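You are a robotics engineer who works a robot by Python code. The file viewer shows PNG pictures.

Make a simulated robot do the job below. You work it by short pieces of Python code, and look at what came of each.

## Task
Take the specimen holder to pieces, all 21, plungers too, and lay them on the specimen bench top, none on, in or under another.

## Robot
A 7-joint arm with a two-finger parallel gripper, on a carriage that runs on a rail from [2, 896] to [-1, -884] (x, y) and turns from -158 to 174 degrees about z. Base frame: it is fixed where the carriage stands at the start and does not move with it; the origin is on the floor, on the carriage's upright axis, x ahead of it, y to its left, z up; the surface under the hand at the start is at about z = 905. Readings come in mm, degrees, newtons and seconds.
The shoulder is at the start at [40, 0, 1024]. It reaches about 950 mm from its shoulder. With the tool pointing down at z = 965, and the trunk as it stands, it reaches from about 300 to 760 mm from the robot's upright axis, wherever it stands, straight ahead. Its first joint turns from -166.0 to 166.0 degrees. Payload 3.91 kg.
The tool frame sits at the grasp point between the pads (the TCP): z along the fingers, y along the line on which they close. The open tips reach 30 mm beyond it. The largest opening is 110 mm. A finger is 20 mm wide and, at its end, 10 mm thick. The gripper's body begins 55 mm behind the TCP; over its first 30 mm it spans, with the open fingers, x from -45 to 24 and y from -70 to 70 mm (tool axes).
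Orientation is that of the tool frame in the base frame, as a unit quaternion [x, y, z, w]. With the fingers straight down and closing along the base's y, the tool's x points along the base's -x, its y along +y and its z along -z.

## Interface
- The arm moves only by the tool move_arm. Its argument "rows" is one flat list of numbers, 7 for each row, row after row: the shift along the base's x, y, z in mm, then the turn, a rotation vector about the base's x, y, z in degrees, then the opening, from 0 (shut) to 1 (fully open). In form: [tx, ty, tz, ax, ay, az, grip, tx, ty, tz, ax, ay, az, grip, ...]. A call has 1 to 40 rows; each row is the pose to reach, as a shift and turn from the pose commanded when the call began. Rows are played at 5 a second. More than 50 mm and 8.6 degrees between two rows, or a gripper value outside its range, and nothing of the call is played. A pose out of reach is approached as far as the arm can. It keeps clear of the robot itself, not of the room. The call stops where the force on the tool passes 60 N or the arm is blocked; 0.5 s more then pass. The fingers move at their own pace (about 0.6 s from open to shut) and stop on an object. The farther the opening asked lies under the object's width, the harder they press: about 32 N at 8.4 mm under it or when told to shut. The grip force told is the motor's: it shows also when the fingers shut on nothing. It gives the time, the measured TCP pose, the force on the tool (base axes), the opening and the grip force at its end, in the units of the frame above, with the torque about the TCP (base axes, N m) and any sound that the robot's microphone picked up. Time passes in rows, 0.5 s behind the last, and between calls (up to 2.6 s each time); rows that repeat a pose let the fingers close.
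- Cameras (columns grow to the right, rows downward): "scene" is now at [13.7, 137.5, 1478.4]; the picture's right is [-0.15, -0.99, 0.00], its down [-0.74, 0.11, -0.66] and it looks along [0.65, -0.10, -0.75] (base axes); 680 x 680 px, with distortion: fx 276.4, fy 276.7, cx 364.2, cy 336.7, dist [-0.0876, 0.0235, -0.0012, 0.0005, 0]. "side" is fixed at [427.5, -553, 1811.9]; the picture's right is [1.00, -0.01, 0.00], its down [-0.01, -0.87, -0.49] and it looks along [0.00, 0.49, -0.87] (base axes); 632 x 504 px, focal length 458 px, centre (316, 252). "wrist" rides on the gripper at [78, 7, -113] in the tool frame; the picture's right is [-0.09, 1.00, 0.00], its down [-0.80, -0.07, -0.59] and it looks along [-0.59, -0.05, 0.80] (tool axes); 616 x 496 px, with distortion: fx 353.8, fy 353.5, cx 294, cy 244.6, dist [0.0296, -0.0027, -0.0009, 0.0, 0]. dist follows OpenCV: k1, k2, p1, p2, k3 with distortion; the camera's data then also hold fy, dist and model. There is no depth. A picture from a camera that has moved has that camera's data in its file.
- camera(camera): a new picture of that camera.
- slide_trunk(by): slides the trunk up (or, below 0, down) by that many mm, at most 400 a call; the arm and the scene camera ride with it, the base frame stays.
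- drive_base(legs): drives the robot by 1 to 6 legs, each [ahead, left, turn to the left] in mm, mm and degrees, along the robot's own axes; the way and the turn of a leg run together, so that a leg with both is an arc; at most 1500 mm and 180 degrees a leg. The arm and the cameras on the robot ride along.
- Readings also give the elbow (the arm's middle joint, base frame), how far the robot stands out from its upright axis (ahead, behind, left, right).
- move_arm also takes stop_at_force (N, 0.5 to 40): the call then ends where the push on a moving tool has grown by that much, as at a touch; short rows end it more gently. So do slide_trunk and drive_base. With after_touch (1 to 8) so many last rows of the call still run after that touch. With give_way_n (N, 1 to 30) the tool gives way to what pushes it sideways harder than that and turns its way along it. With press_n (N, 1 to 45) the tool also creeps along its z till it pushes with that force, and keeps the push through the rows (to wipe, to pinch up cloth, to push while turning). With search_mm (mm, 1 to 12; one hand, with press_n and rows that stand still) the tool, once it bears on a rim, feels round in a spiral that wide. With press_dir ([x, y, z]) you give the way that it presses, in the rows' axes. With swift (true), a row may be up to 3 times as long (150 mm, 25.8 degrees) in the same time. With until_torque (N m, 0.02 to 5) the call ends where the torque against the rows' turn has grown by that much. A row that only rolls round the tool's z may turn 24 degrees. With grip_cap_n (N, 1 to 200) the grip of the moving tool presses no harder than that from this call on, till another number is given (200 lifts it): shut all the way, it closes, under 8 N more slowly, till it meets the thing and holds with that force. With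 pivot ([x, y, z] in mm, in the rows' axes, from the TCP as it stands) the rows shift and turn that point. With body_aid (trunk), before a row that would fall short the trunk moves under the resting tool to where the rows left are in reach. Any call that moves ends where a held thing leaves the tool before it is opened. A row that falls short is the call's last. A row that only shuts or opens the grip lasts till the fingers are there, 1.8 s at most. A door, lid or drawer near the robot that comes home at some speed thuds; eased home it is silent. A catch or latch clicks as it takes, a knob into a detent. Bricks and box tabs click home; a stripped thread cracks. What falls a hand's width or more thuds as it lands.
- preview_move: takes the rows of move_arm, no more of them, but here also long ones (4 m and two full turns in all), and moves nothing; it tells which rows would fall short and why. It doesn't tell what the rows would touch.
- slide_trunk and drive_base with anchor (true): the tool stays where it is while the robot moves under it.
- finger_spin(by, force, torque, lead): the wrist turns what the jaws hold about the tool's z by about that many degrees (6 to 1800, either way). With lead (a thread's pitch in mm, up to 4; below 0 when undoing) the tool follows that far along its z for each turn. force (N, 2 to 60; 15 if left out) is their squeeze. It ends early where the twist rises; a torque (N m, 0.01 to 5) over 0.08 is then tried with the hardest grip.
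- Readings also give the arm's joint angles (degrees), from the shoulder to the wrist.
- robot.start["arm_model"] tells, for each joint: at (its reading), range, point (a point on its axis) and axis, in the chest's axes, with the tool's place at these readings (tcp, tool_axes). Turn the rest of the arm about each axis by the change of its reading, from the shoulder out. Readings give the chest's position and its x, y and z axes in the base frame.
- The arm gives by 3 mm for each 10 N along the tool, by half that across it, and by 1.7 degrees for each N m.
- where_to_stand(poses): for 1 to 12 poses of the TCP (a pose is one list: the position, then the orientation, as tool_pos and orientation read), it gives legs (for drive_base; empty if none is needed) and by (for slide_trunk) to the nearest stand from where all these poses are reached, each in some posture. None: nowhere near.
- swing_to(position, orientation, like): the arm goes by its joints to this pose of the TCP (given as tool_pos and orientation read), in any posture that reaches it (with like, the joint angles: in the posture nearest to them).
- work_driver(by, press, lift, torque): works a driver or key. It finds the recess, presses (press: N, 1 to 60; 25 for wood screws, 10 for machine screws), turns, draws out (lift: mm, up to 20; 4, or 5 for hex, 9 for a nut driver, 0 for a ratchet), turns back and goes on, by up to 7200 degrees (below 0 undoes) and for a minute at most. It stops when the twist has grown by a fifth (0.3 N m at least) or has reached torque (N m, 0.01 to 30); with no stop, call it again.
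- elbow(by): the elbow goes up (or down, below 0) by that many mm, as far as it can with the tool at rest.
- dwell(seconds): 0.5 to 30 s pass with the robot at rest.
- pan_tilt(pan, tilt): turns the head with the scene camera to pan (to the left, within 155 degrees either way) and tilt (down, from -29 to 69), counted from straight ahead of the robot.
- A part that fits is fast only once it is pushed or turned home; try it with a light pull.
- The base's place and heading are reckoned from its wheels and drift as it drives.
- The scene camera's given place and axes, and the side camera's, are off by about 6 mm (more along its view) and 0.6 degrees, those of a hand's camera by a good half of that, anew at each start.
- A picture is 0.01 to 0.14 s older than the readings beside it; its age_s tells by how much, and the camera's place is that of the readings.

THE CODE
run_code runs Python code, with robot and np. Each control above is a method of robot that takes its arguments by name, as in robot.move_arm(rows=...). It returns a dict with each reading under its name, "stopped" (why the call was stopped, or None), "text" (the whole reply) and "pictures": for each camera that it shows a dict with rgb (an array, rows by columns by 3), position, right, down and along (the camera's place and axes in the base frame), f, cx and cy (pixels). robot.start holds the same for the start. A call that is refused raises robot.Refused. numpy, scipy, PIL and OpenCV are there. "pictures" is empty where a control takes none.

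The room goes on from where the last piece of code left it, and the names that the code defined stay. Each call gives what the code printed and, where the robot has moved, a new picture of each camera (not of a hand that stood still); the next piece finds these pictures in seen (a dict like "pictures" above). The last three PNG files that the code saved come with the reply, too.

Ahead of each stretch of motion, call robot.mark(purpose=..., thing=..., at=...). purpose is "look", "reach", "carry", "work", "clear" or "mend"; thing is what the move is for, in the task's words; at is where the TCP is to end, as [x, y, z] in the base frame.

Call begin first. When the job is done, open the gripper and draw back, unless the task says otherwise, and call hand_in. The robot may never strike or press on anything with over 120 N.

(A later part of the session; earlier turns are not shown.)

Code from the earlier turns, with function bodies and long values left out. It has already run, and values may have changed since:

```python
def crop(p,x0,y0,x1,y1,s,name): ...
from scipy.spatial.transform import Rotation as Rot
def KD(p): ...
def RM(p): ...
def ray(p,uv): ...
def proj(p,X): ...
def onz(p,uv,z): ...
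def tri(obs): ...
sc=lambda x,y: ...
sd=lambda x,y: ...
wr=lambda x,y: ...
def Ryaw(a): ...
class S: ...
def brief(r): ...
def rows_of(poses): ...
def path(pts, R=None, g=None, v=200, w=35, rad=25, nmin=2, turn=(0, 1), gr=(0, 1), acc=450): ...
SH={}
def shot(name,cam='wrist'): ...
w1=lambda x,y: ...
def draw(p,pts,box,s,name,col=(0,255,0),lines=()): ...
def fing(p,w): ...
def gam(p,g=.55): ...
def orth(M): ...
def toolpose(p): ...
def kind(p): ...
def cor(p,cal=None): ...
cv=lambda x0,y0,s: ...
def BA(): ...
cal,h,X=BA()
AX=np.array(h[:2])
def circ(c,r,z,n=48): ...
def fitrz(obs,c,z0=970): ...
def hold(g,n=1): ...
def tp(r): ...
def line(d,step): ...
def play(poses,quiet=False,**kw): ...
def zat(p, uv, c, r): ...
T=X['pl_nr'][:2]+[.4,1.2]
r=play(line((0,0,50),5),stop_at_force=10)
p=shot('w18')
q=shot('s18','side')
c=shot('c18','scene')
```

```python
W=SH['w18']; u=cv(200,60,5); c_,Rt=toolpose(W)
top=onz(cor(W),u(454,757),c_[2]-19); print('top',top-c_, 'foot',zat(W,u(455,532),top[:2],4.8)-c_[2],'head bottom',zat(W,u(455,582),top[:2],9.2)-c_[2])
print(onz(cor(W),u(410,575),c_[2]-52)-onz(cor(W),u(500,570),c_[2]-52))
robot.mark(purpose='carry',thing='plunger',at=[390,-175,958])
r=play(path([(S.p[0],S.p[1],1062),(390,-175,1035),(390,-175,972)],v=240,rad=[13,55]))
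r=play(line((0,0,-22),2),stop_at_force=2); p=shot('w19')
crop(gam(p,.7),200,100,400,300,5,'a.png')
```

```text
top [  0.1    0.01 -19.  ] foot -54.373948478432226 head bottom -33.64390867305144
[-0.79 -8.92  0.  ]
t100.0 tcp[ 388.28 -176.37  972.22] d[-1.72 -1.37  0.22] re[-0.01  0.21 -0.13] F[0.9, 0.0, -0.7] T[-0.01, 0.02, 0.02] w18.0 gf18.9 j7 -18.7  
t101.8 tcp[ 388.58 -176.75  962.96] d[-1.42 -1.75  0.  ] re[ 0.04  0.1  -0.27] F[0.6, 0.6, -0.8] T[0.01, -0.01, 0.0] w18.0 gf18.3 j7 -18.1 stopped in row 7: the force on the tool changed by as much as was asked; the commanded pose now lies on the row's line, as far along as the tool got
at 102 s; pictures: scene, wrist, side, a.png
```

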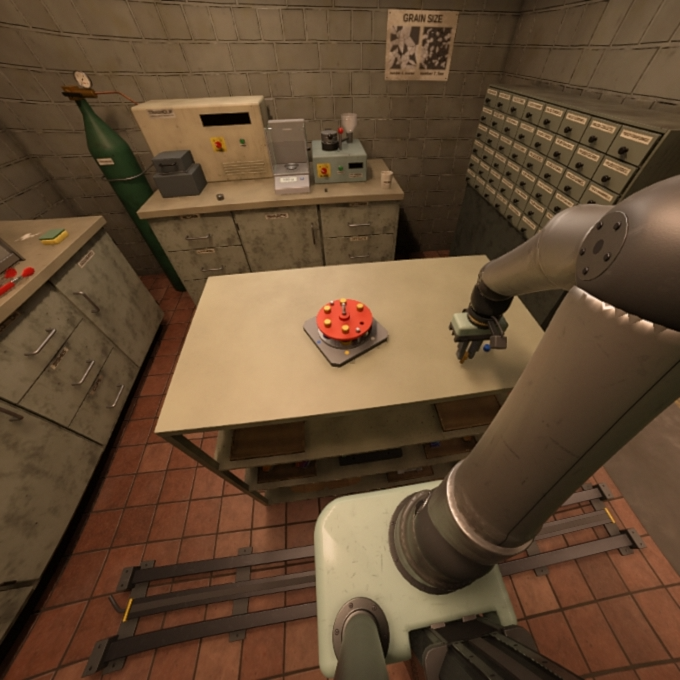

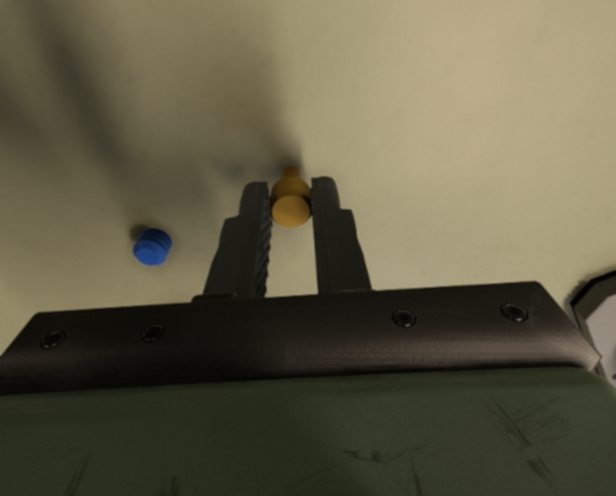

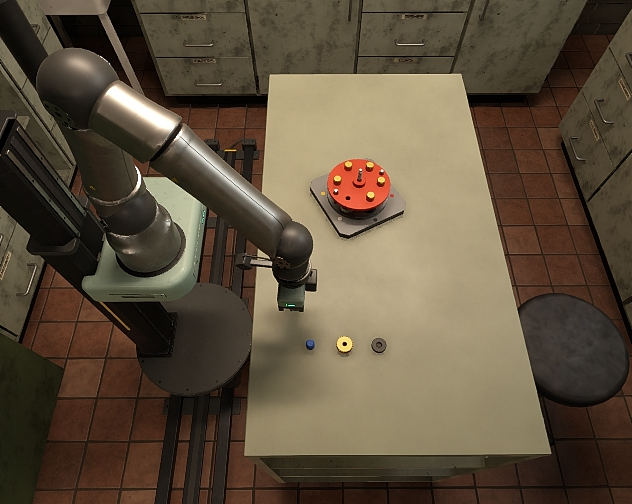

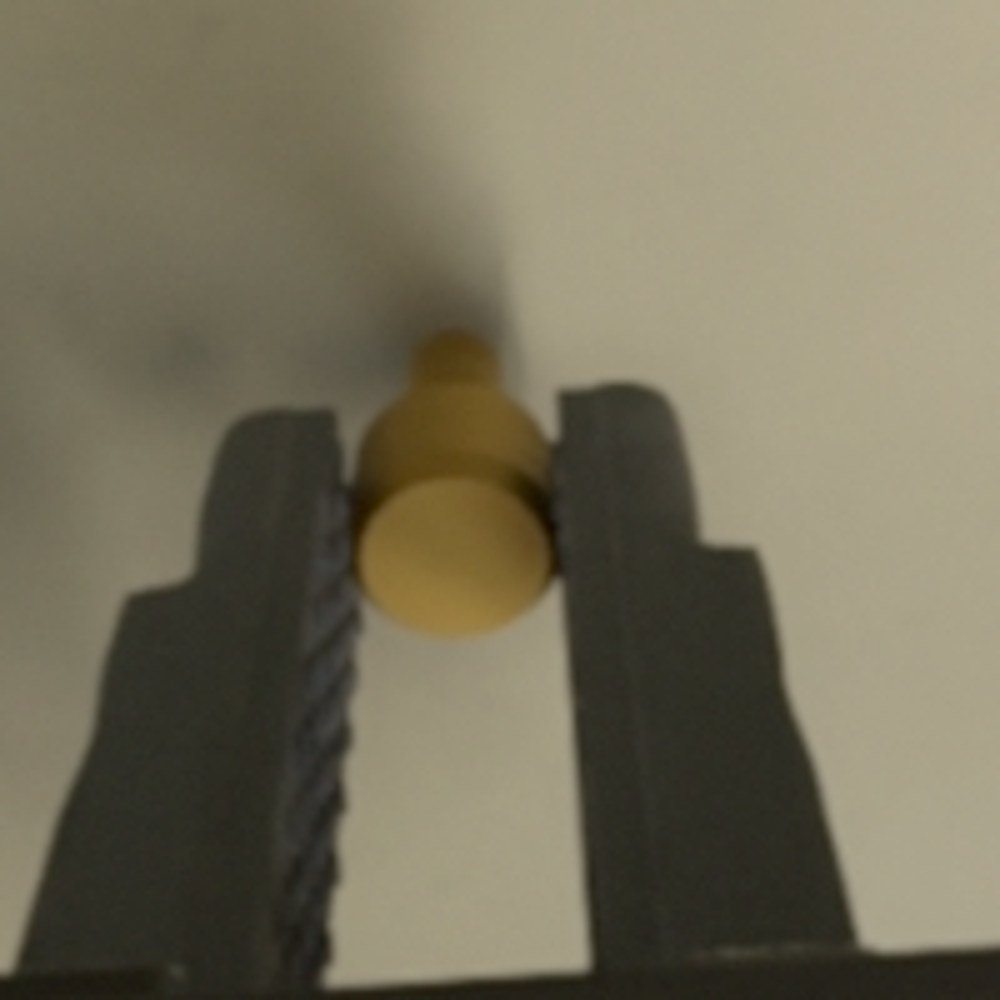

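```python
c_,Rt=toolpose(SH['w18']); cc=X['pl_nr'][:2]
print(zat(SH['c18'],cv(330,285,16)(515,497),cc,4)-c_[2], zat(SH['s18'],cv(320,160,16)(465,508),cc,4)-c_[2])
c_,Rt=toolpose(SH['w19'])
q=cor(seen['scene']); 
draw(gam(q,.7),[],(440,325,490,375),18,'a.png',lines=[circ(c_[:2],4,905),circ(c_[:2],9,c_[2]-19)])
crop(gam(SH['w19'],.6),265,145,320,200,16,'b.png')
print([robot.camera(camera='wrist').get('force') for _ in range(3)])
```

```text
-55.12077138711254 -56.448451675576734
[None, None, None]
at 102 s; pictures: a.png, b.png
```

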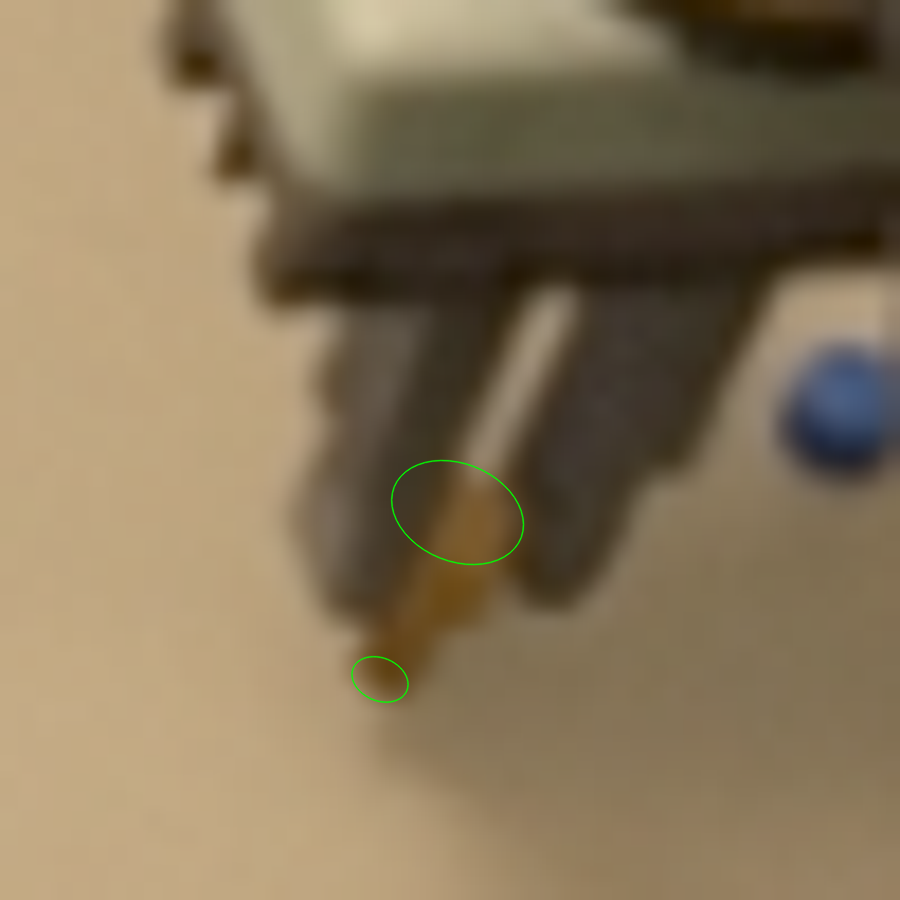

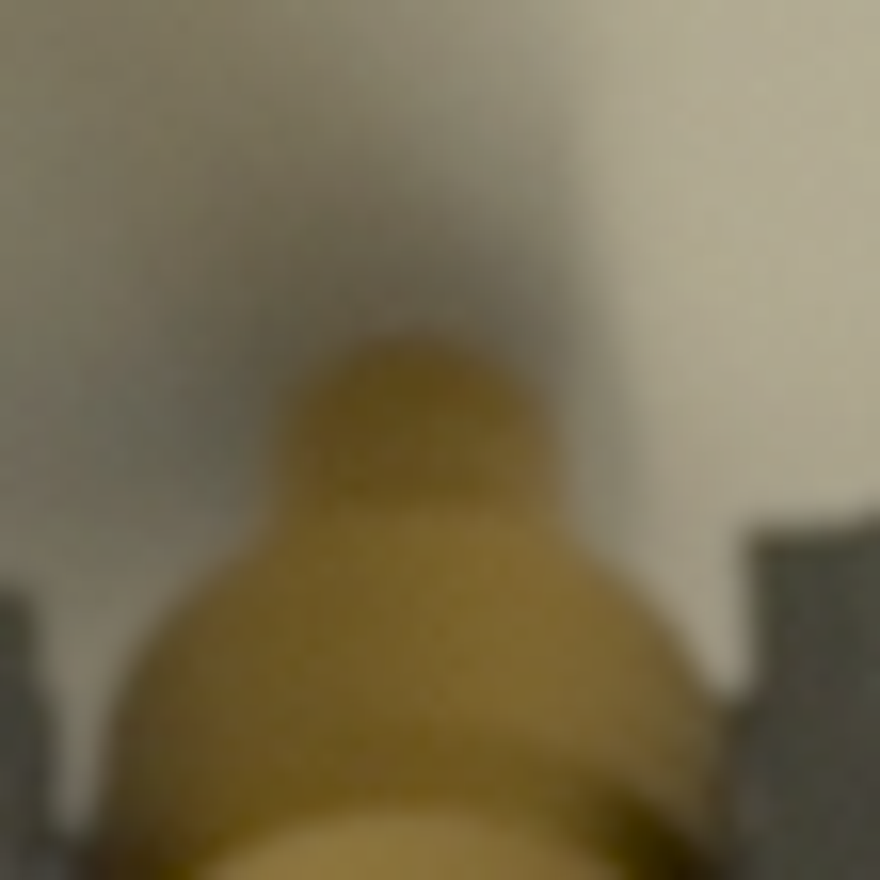

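```python
robot.mark(purpose='clear',thing='plunger',at=list(S.p))
r=play(hold(31)); p=shot('w20'); crop(gam(p,.7),200,100,400,300,4,'a.png')
T=X['pl_fr'][:2]+[.4,1.5]
robot.mark(purpose='reach',thing='plunger',at=[T[0],T[1],999])
r=play(path([(S.p[0],S.p[1],1035),(T[0],T[1],1058),(T[0],T[1],999)],g=31,v=240,rad=[50,32]))
p=shot('w21'); crop(gam(p,.7),200,100,400,300,4,'b.png')
crop(gam(shot('s21','side'),.8),260,280,420,370,6,'c.png')
```

```text
t102.4 tcp[ 388.47 -176.65  962.85] d[-1.53 -1.65 -0.11] re[ 0.04  0.1  -0.27] F[0.2, -0.9, 0.9] T[0.03, -0.01, 0.03] w30.5 gf0.0 j7 -18.1  
t105.0 tcp[555.87  62.14 996.18] d[-1.63 -0.83 -2.82] re[ 0.06  0.16 -0.22] F[-0.1, 0.4, -0.1] T[-0.02, 0.01, 0.01] w30.5 gf0.1 j7 22.4
at 105 s; pictures: scene, wrist, side, a.png, b.png, c.png
```

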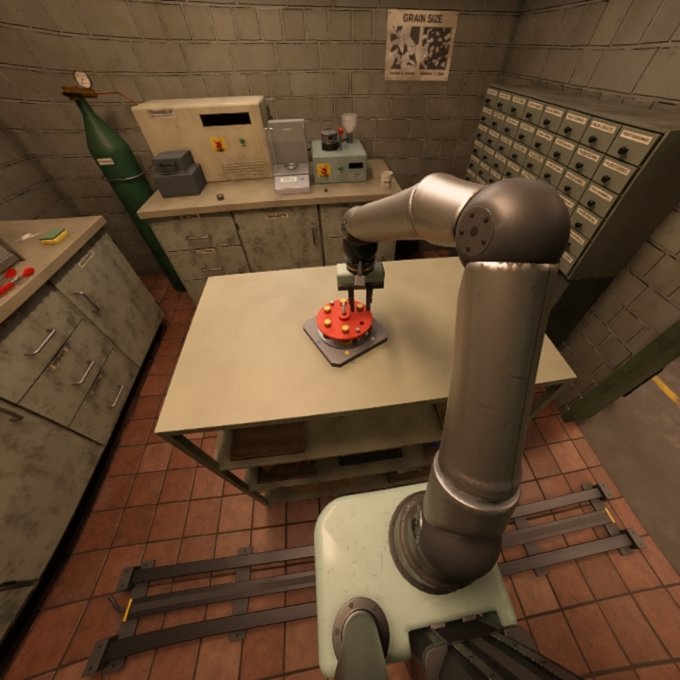

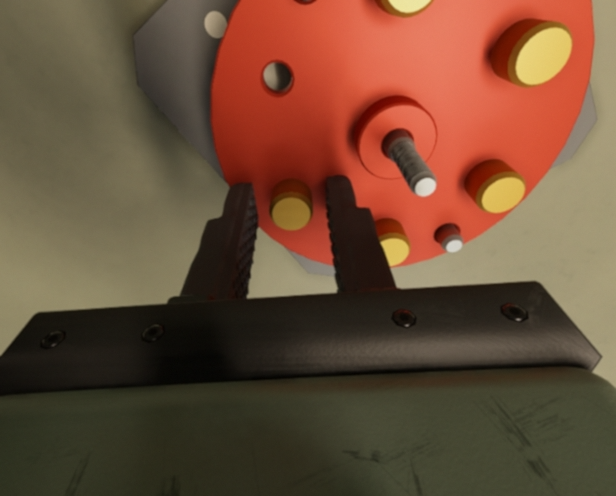

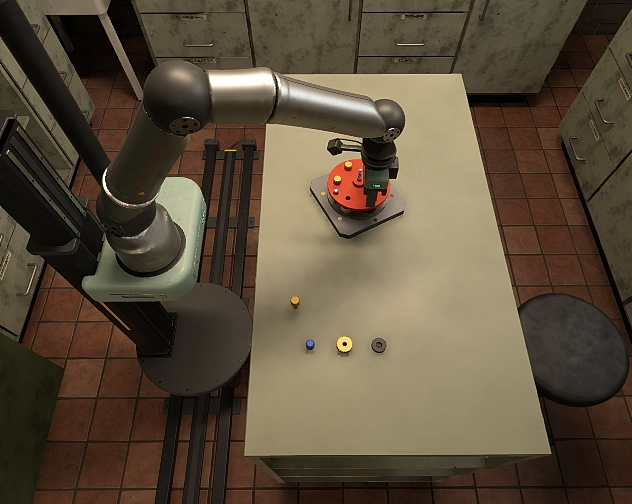

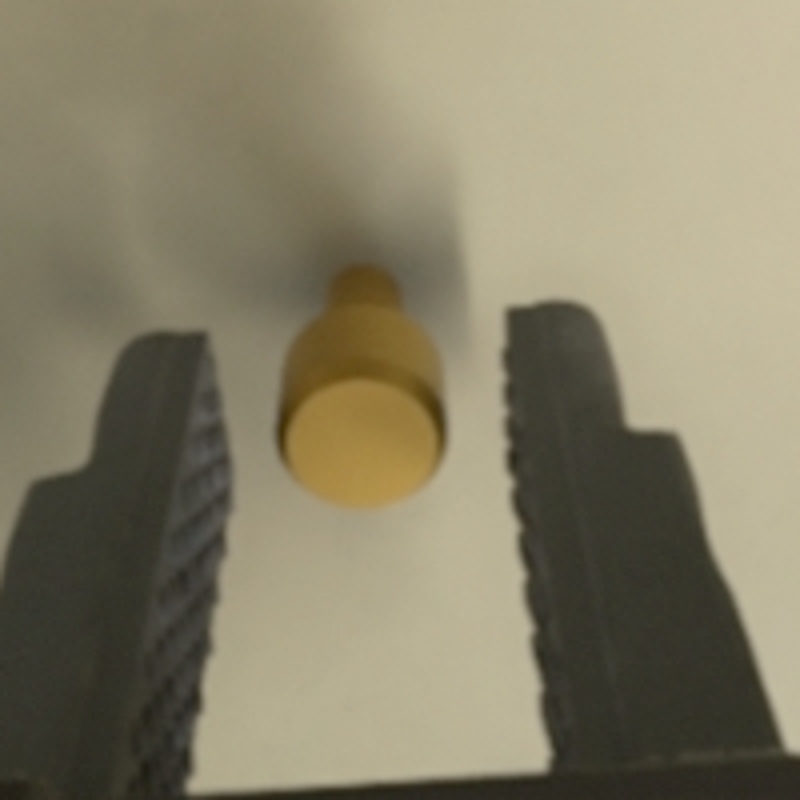

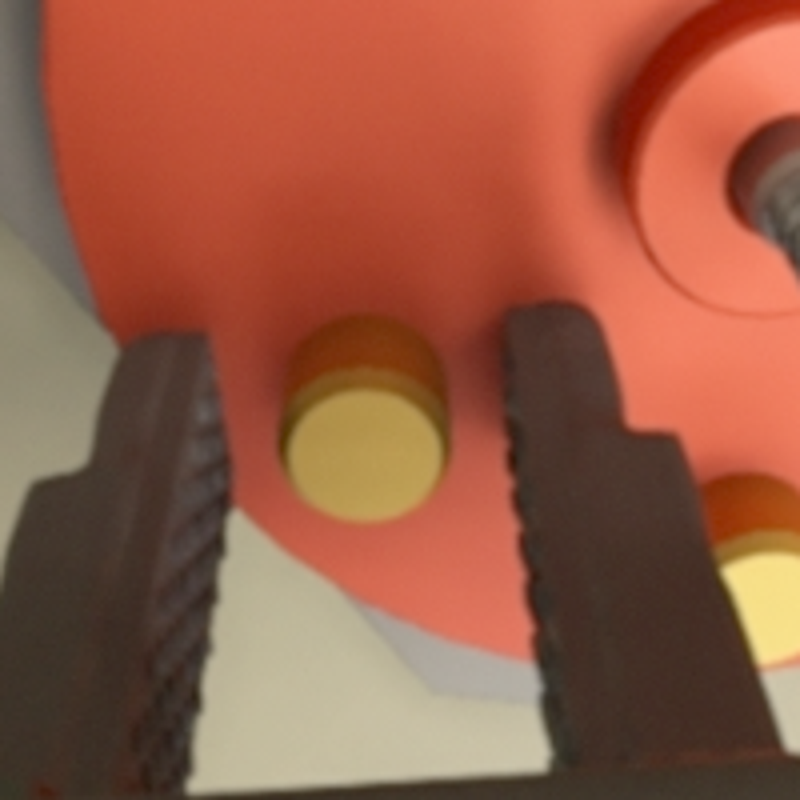

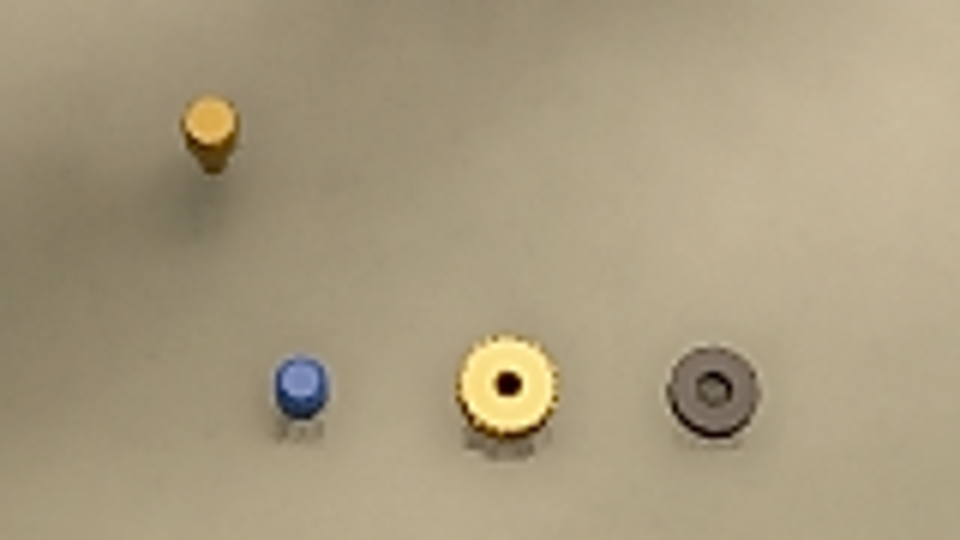

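```python
def pull_place(dest,zc,thing='plunger',up=30,foot=941.0,cap=20,F=10,gopen=31,R=None,wok=(16,20)):
    S.p[2]+=.7*(S.act[2]-S.p[2])
    r=play(hold(0),grip_cap_n=cap); zg=S.act[2]
    assert wok[0]<r['width']<wok[1]
    zt=905+zg-foot
    robot.mark(purpose='carry',thing=thing,at=[dest[0],dest[1],round(zt,1)])
    r=play(line((0,0,up),5),stop_at_force=F); shot('lift')
    assert not r['stopped'] and wok[0]<r['width']<wok[1]
    r=play(path([(S.p[0],S.p[1],zc),(dest[0],dest[1],max(zc-25,zt+65)),(dest[0],dest[1],zt+7)],R=R,v=240,rad=[min(25,zc-S.p[2]),55]))
    assert not r['stopped']
    r=play(line((0,0,-14),2),stop_at_force=2.5); shot('down')
    assert r['stopped']
    robot.mark(purpose='clear',thing=thing,at=[float(v) for v in S.p])
    r=play(hold(gopen)); return shot('rel')
def reach(T,z,zc,thing='plunger',g=31,R=None):
    robot.mark(purpose='reach',thing=thing,at=[float(T[0]),float(T[1]),z])
    r=play(path([(S.p[0],S.p[1],max(zc-25,S.p[2]+70)),(T[0],T[1],zc),(T[0],T[1],z)],g=g,R=R,v=240,w=42,rad=[48,28],turn=(.12,.8),gr=(.15,.7)))
    return shot('at')
p=pull_place((610,-175),1062); crop(gam(p,.7),200,100,400,300,3,'a.png')
p=reach(X['pl_fl'][:2]+[.4,1.5],999.5,1075); crop(gam(p,.7),200,100,400,300,4,'b.png')
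```

```text
t106.0 tcp[556.35  61.26 996.02] d[-1.14 -1.7  -1.01] re[ 0.01  0.28 -0.06] F[-1.3, 0.9, -0.1] T[0.0, 0.09, 0.0] w18.0 gf18.5 j7 22.3  
t107.7 tcp[ 556.13   61.41 1027.8 ] d[-1.37 -1.56  0.78] re[ 0.09  0.14 -0.15] F[0.2, 0.5, -0.5] T[0.01, 0.01, -0.03] w18.0 gf18.2 j7 21.3  heard pop
t110.2 tcp[ 607.51 -176.44  968.82] d[-2.49 -1.44  1.8 ] re[-0.06  0.14 -0.18] F[-0.9, -0.3, -0.5] T[-0.03, -0.03, -0.01] w18.0 gf18.8 j7 -2.8  
t112.0 tcp[ 609.08 -176.97  961.18] d[-0.92 -1.97  0.  ] re[ 0.11  0.   -0.23] F[-0.7, 0.7, 0.3] T[0.01, 0.0, -0.02] w18.0 gf18.5 j7 -2.7 stopped in row 6: the force on the tool changed by as much as was asked; the commanded pose now lies on the row's line, as far along as the tool got 
t112.5 tcp[ 608.97 -177.06  961.17] d[-1.03 -2.06 -0.01] re[ 0.11  0.01 -0.23] F[-0.8, 0.0, -0.3] T[-0.03, 0.0, -0.05] w30.8 gf0.0 j7 -2.7  
t115.5 tcp[560.49 148.65 997.57] d[-1.41 -0.88 -1.93] re[ 0.05  0.09 -0.28] F[0.3, 0.4, -0.2] T[-0.05, -0.02, 0.01] w30.8 gf0.0 j7 30.9
at 116 s; pictures: scene, wrist, side, a.png, b.png
```

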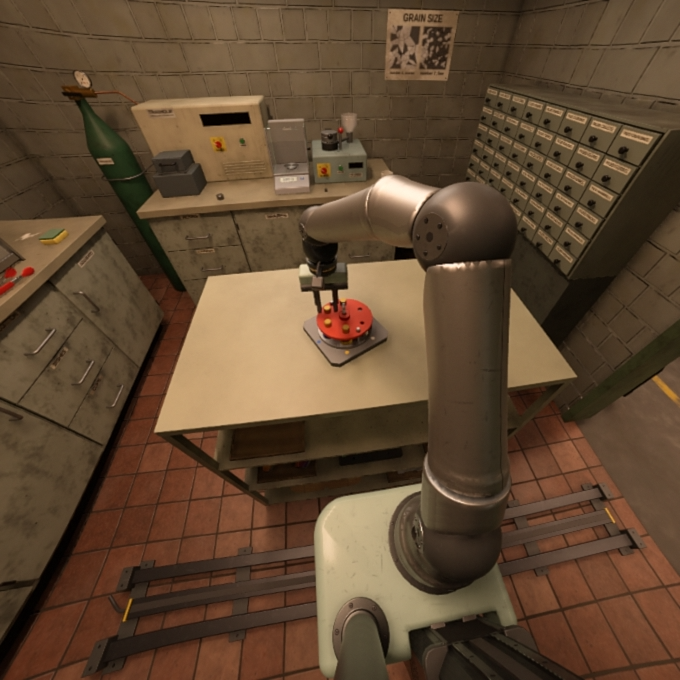

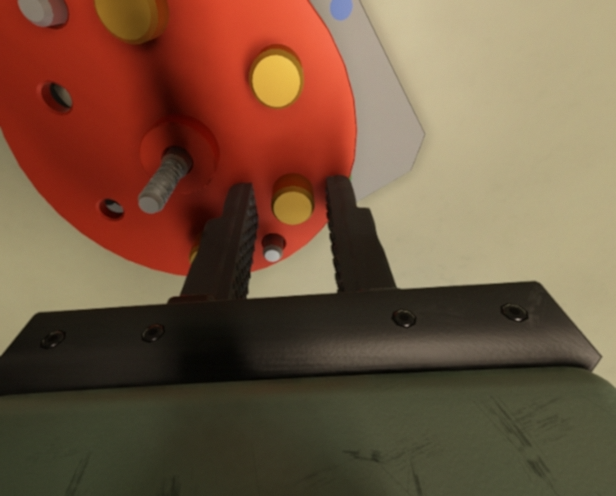

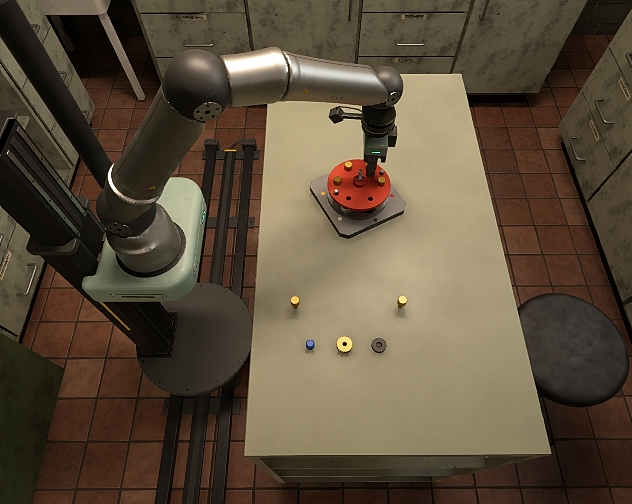

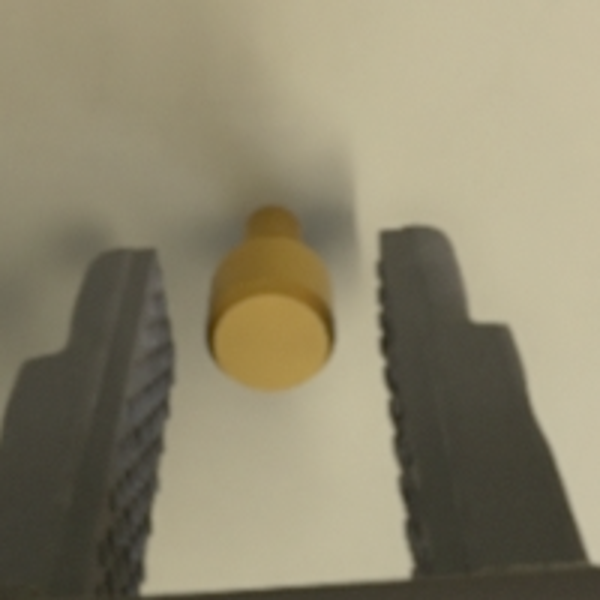

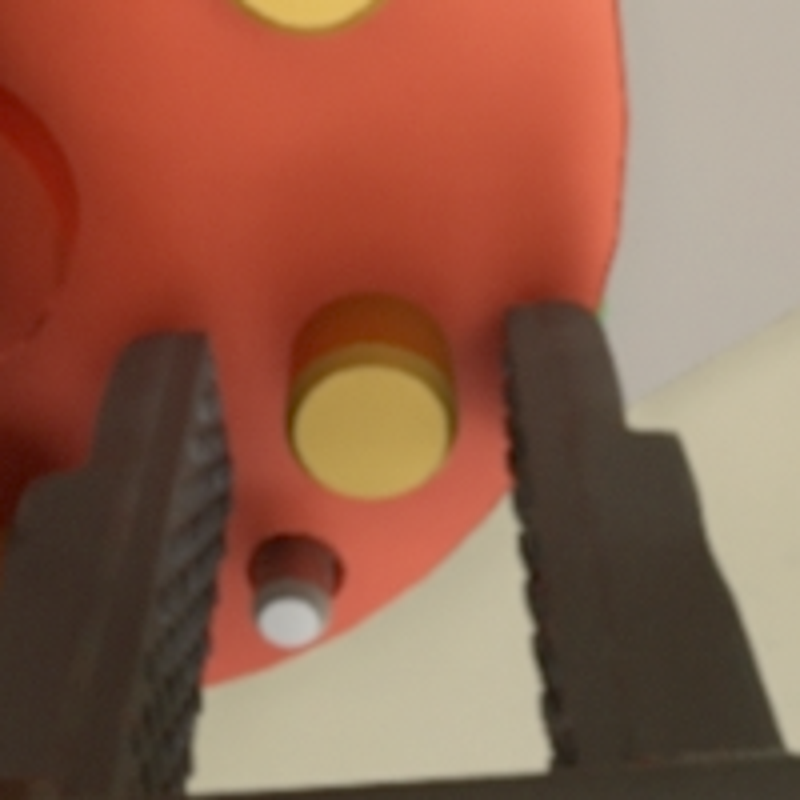

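```python
p=pull_place((555,-175),1092,foot=940.3); crop(gam(p,.7),200,100,400,300,3,'a.png')
p=reach(X['pl_nl'][:2]+[.2,1.8],999.5,1075); crop(gam(p,.7),200,100,400,300,3,'b.png')
p=pull_place((500,-175),1092,foot=940.3)
p=reach(X['pl_near'][:2]+[.2,1.8],999.5,1068,R=Ryaw(45)); crop(gam(p,.7),160,80,440,300,3.5,'c.png')
```

```text
t116.6 tcp[560.16 146.97 999.07] d[-1.74 -2.56  0.93] re[ 0.17  0.07 -0.15] F[0.2, 2.3, 0.8] T[0.04, 0.02, 0.0] w17.8 gf18.4 j7 30.8  heard pop
t118.2 tcp[ 560.05  146.76 1029.05] d[-1.85 -2.77  0.9 ] re[ 0.11  0.02 -0.14] F[-0.2, -0.4, -0.3] T[0.0, 0.01, 0.0] w17.8 gf18.3 j7 30.6  
t121.2 tcp[ 553.76 -175.96  972.08] d[-1.24 -0.96  1.3 ] re[ 0.14  0.07 -0.13] F[0.2, -0.6, 0.3] T[0.01, 0.01, 0.02] w17.8 gf18.9 j7 -6.0  
t123.0 tcp[ 553.91 -176.7   962.82] d[-1.09 -1.7   0.  ] re[ 0.07  0.05 -0.11] F[-0.4, -0.3, 0.4] T[-0.01, -0.02, 0.0] w17.8 gf18.7 j7 -5.1 stopped in row 7: the force on the tool changed by as much as was asked; the commanded pose now lies on the row's line, as far along as the tool got 
t123.5 tcp[ 553.81 -176.68  962.72] d[-1.19 -1.68 -0.1 ] re[ 0.07  0.05 -0.11] F[0.6, -0.2, 0.1] T[0.02, 0.02, -0.01] w30.9 gf0.1 j7 -5.1  
t126.5 tcp[510.48 151.85 999.73] d[-1.25 -0.38  0.23] re[ 0.14 -0.04 -0.19] F[-0.4, 0.2, 0.0] T[0.02, -0.02, -0.01] w30.9 gf0.1 j7 32.7  
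t127.4 tcp[510.82 151.77 999.56] d[-0.91 -0.45 -0.1 ] re[ 0.15 -0.07 -0.18] F[-0.3, 0.6, -0.4] T[-0.01, 0.02, 0.0] w17.9 gf18.3 j7 32.7  
t129.1 tcp[ 509.7   151.45 1029.31] d[-2.03 -0.77 -0.35] re[ 0.15  0.04 -0.2 ] F[-1.0, 0.1, -0.4] T[0.0, -0.01, -0.05] w17.9 gf18.8 j7 31.5  heard pop
t132.2 tcp[ 499.19 -176.91  970.64] d[-0.81 -1.91 -0.62] re[ 0.16 -0.06 -0.27] F[-0.2, 0.2, 0.4] T[0.01, 0.04, -0.01] w17.9 gf18.4 j7 -9.7  
t133.9 tcp[ 498.22 -175.04  963.39] d[-1.78 -0.04  0.  ] re[ 0.16 -0.02 -0.2 ] F[0.9, 0.0, 0.5] T[-0.02, 0.01, -0.01] w17.9 gf18.5 j7 -9.6 stopped in row 6: the force on the tool changed by as much as was asked; the commanded pose now lies on the row's line, as far along as the tool got 
t134.5 tcp[ 498.13 -175.03  963.4 ] d[-1.87 -0.03  0.  ] re[ 0.16 -0.02 -0.2 ] F[-0.6, -0.5, -0.2] T[0.0, 0.02, -0.02] w31.1 gf0.2 j7 -9.6  
t137.3 tcp[482.27 107.5  999.11] d[-2.32 -2.83 -0.39] re[-0.29 -0.06  0.17] F[-0.3, -0.1, 0.4] T[-0.02, -0.01, -0.01] w31.1 gf0.0 j7 -18.7
at 137 s; pictures: scene, wrist, side, a.png, b.png, c.png
```

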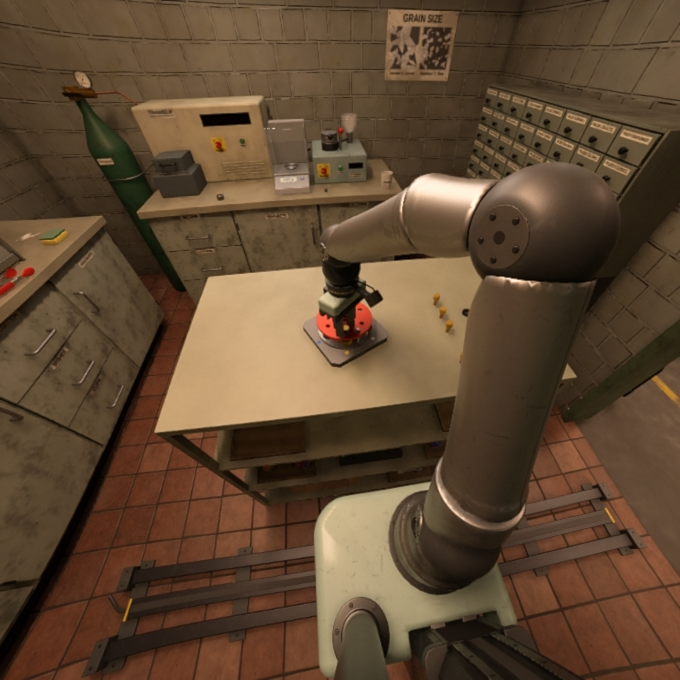

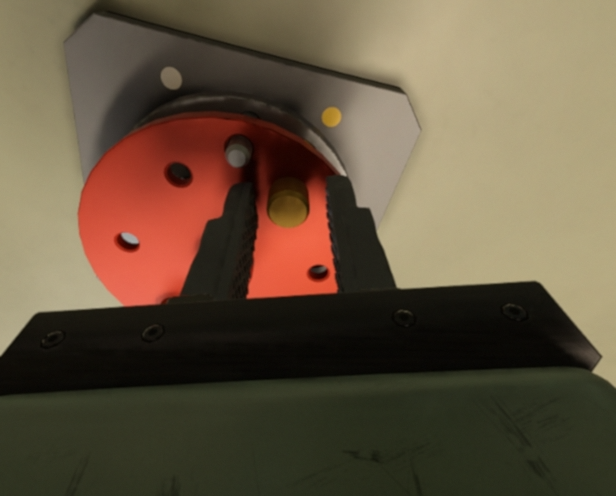

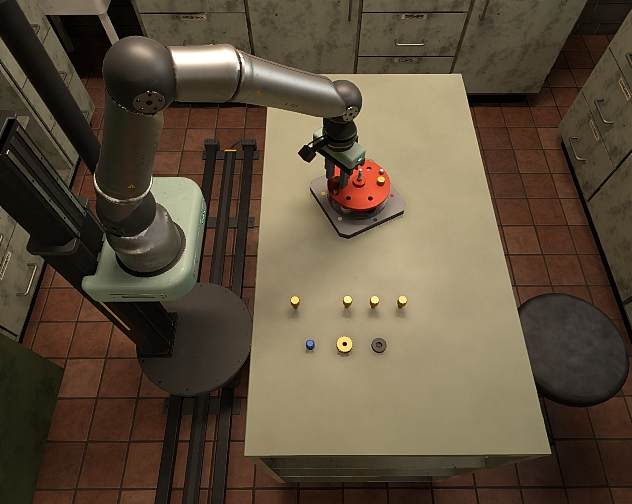

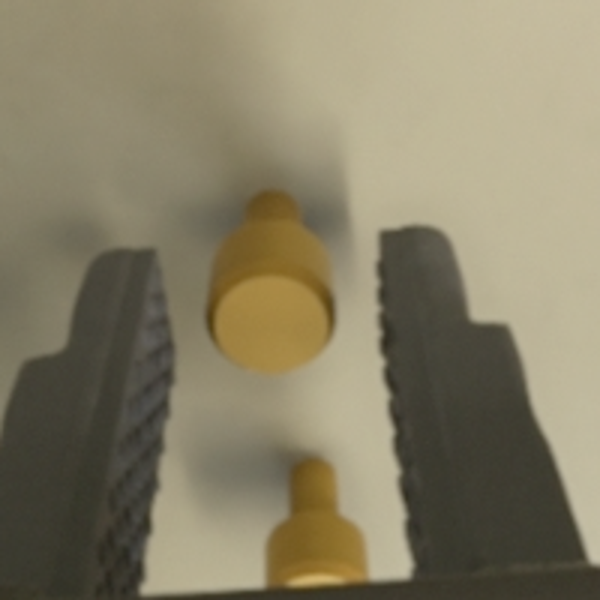

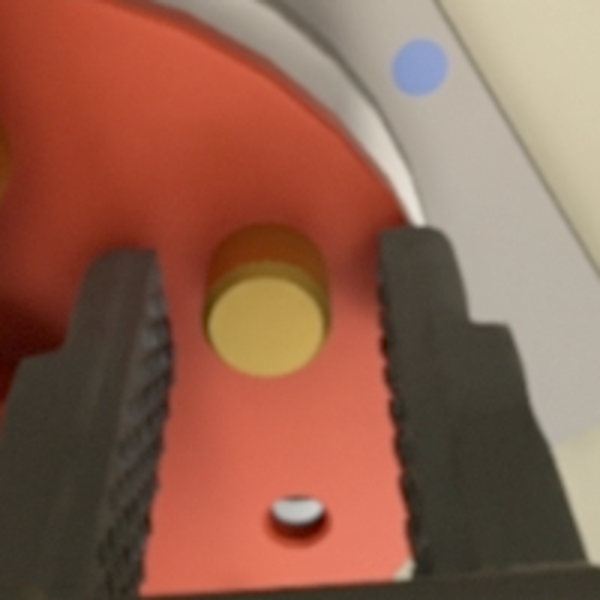

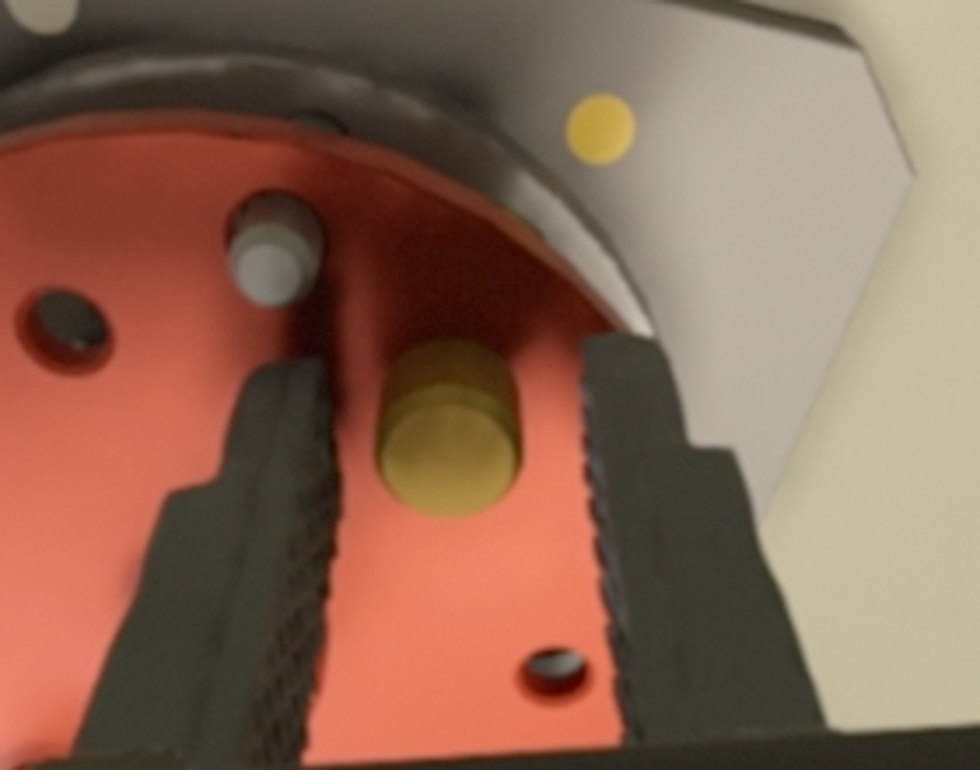

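```python
p=pull_place((445,-175),1066,foot=940.8); crop(gam(p,.7),200,100,400,300,3,'a.png')
p=reach(X['pl_far'][:2]+[.8,1.6],999.5,1068); crop(gam(p,.7),200,100,400,300,3,'b.png')
p=pull_place((665,-175),1064,foot=940.8)
p=reach(AX+[.6,1.6],998,1075,thing='red pressure plate of the specimen holder',g=44,R=Ryaw(27)); SH['w22']=p
draw(gam(cor(p),.7),[],(160,60,440,300),4,'c.png',lines=[circ(AX,15,975),circ(AX,15,965)[18:37]]+[circ(X[k][:2],5.5,965) for k in X if k.startswith('pl')])
```

```text
t138.3 tcp[480.9  107.34 999.03] d[-3.69 -3.   -0.2 ] re[-0.24  0.15  0.11] F[0.1, 0.4, -0.1] T[-0.04, -0.03, 0.01] w17.8 gf18.6 j7 -18.8  
t139.9 tcp[ 483.44  106.59 1028.51] d[-1.16 -3.74 -0.71] re[-0.25  0.26  0.17] F[0.3, -0.3, -0.1] T[-0.02, 0.0, 0.01] w17.8 gf18.6 j7 -20.5  heard pop
t142.6 tcp[ 444.63 -177.25  968.44] d[-0.37 -2.25 -1.79] re[-0.23  0.25  0.09] F[-0.3, 0.9, -0.8] T[-0.03, 0.03, 0.02] w17.8 gf19.1 j7 -59.4  
t144.2 tcp[ 444.83 -176.19  962.78] d[-0.17 -1.19  0.  ] re[-0.24  0.11  0.07] F[0.0, 1.2, 1.3] T[-0.02, -0.01, 0.03] w17.8 gf18.3 j7 -59.1 stopped in row 5: the force on the tool changed by as much as was asked; the commanded pose now lies on the row's line, as far along as the tool got 
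t144.7 tcp[ 444.81 -176.2   962.77] d[-0.19 -1.2  -0.01] re[-0.24  0.12  0.07] F[0.6, 0.2, 0.4] T[0.03, 0.02, 0.01] w30.5 gf0.1 j7 -59.1  
t147.5 tcp[584.43 102.7  999.88] d[-0.66 -2.22  0.38] re[-0.25  0.1   0.09] F[0.5, 0.2, -0.3] T[0.01, 0.02, 0.0] w30.5 gf0.2 j7 -20.7  
t148.4 tcp[584.26 102.98 999.99] d[-0.82 -1.94  0.23] re[0.11 0.1  0.05] F[0.3, 0.3, 0.4] T[0.0, -0.04, 0.01] w17.9 gf18.7 j7 -20.9  
t150.0 tcp[ 584.43  102.81 1029.88] d[-0.66 -2.11  0.12] re[0.16 0.15 0.09] F[0.3, 0.4, 0.3] T[0.01, -0.01, 0.01] w17.9 gf18.4 j7 -21.9  heard pop
t152.7 tcp[ 663.33 -178.01  971.26] d[-1.67 -3.01  0.07] re[0.2  0.11 0.18] F[0.3, 0.4, -0.8] T[0.0, 0.02, 0.0] w17.9 gf18.6 j7 -49.7  
t154.3 tcp[ 664.13 -178.    965.48] d[-0.87 -3.    0.  ] re[0.01 0.22 0.17] F[0.2, -0.2, 0.7] T[-0.03, 0.0, -0.01] w17.9 gf18.3 j7 -49.5 stopped in row 6: the force on the tool changed by as much as was asked; the commanded pose now lies on the row's line, as far along as the tool got 
t154.9 tcp[ 664.12 -177.89  965.38] d[-0.88 -2.89 -0.1 ] re[0.01 0.22 0.17] F[0.5, 0.7, 0.1] T[-0.04, 0.01, -0.04] w30.8 gf0.1 j7 -49.5  
t157.7 tcp[534.62 105.95 996.51] d[-0.4  -1.6  -1.49] re[-0.12  0.18 -0.22] F[-0.2, 0.5, -0.3] T[-0.01, 0.02, -0.01] w45.0 gf0.1 j7 -3.1
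at 158 s; pictures: scene, wrist, side, a.png, b.png, c.png
```

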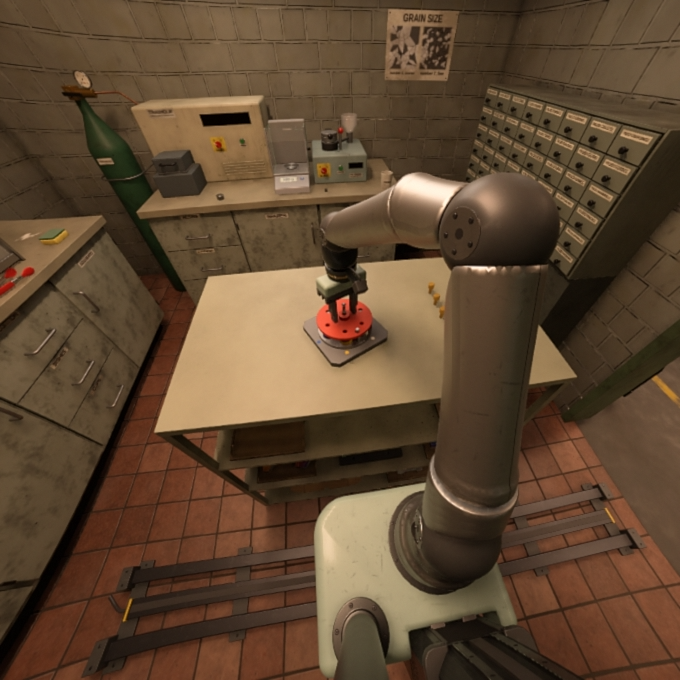

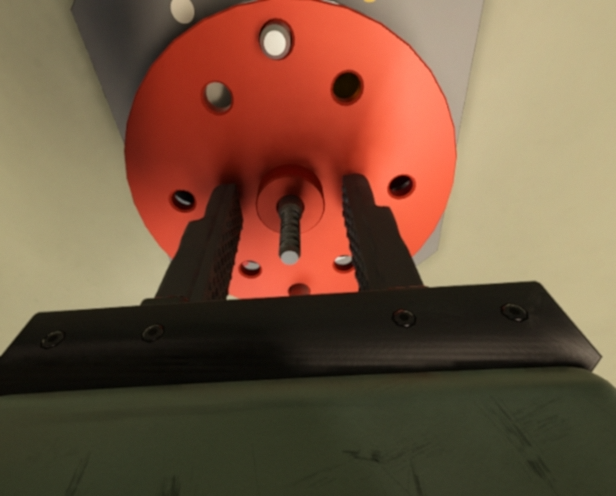

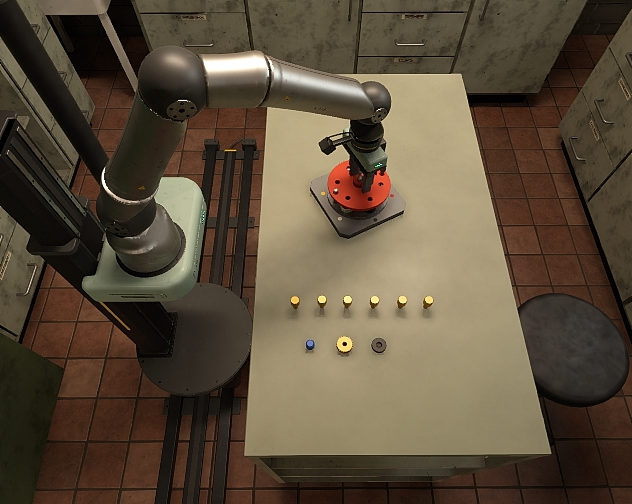

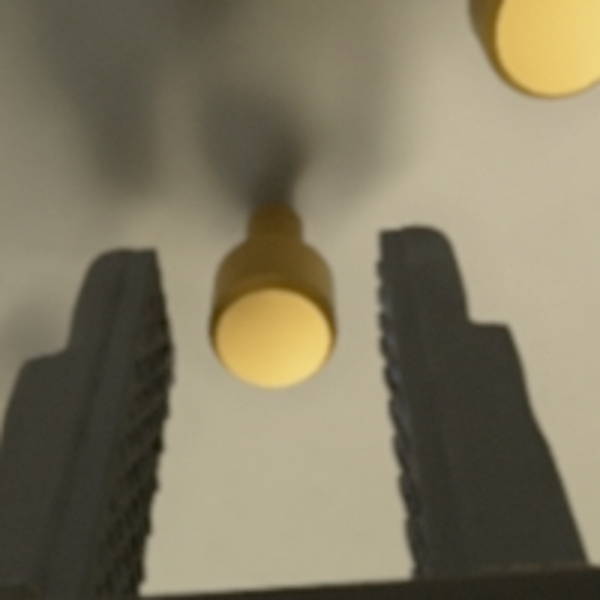

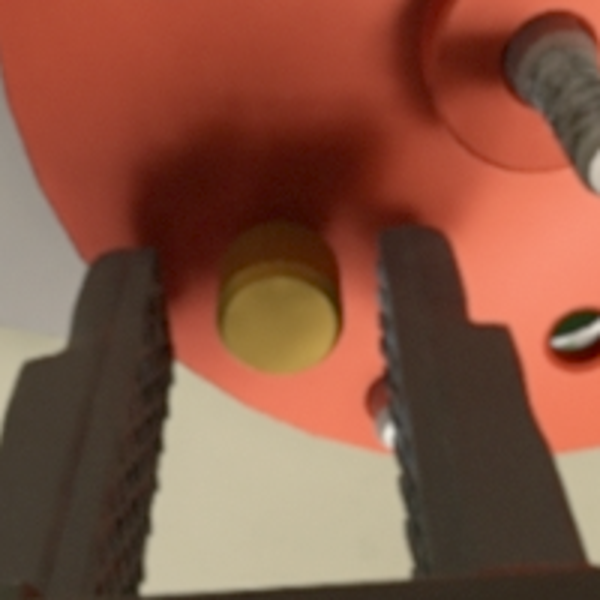

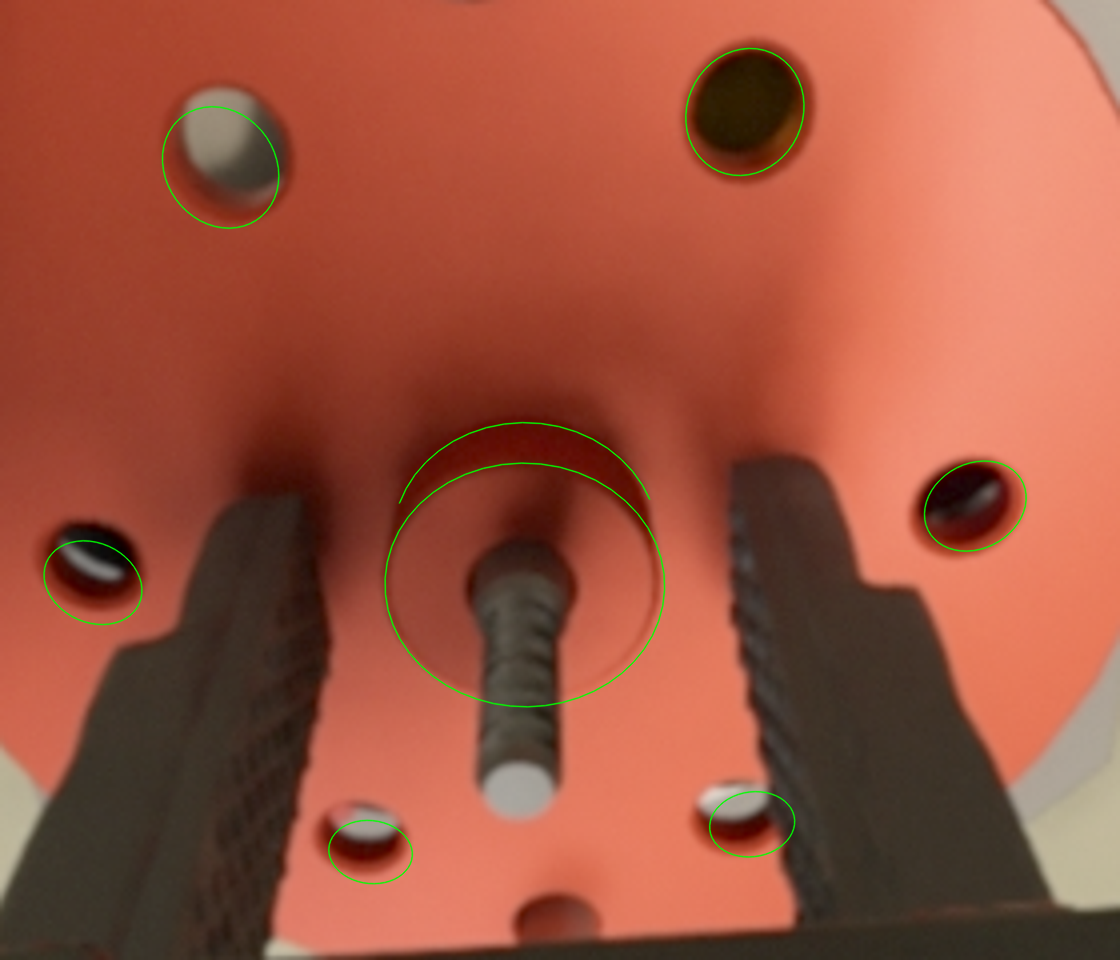

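```python
S.p[2]+=.7*(S.act[2]-S.p[2])
r=play(hold(0),grip_cap_n=200); zg=S.act[2]
robot.mark(purpose='carry',thing='red pressure plate of the specimen holder',at=[440,350,945])
r=play(line((0,0,65),5),stop_at_force=12); p=shot('w23'); q=shot('s23','side'); c=shot('c23','scene')
crop(gam(q,.7),305,135,415,245,9,'a.png')
crop(gam(c,.7),295,270,395,370,10,'b.png')
```

```text
t158.4 tcp[534.59 105.81 996.76] d[-0.44 -1.74 -0.19] re[-0.08  0.15 -0.23] F[-0.2, 1.0, -0.3] T[0.02, -0.02, 0.02] w29.6 gf31.9 j7 -3.1  
t161.4 tcp[ 534.89  106.72 1061.81] d[-0.13 -0.83 -0.15] re[-0.21  0.07 -0.11] F[0.1, 0.5, -3.1] T[0.0, 0.01, 0.0] w29.6 gf31.9 j7 -5.3
at 161 s; pictures: scene, wrist, side, a.png, b.png
```

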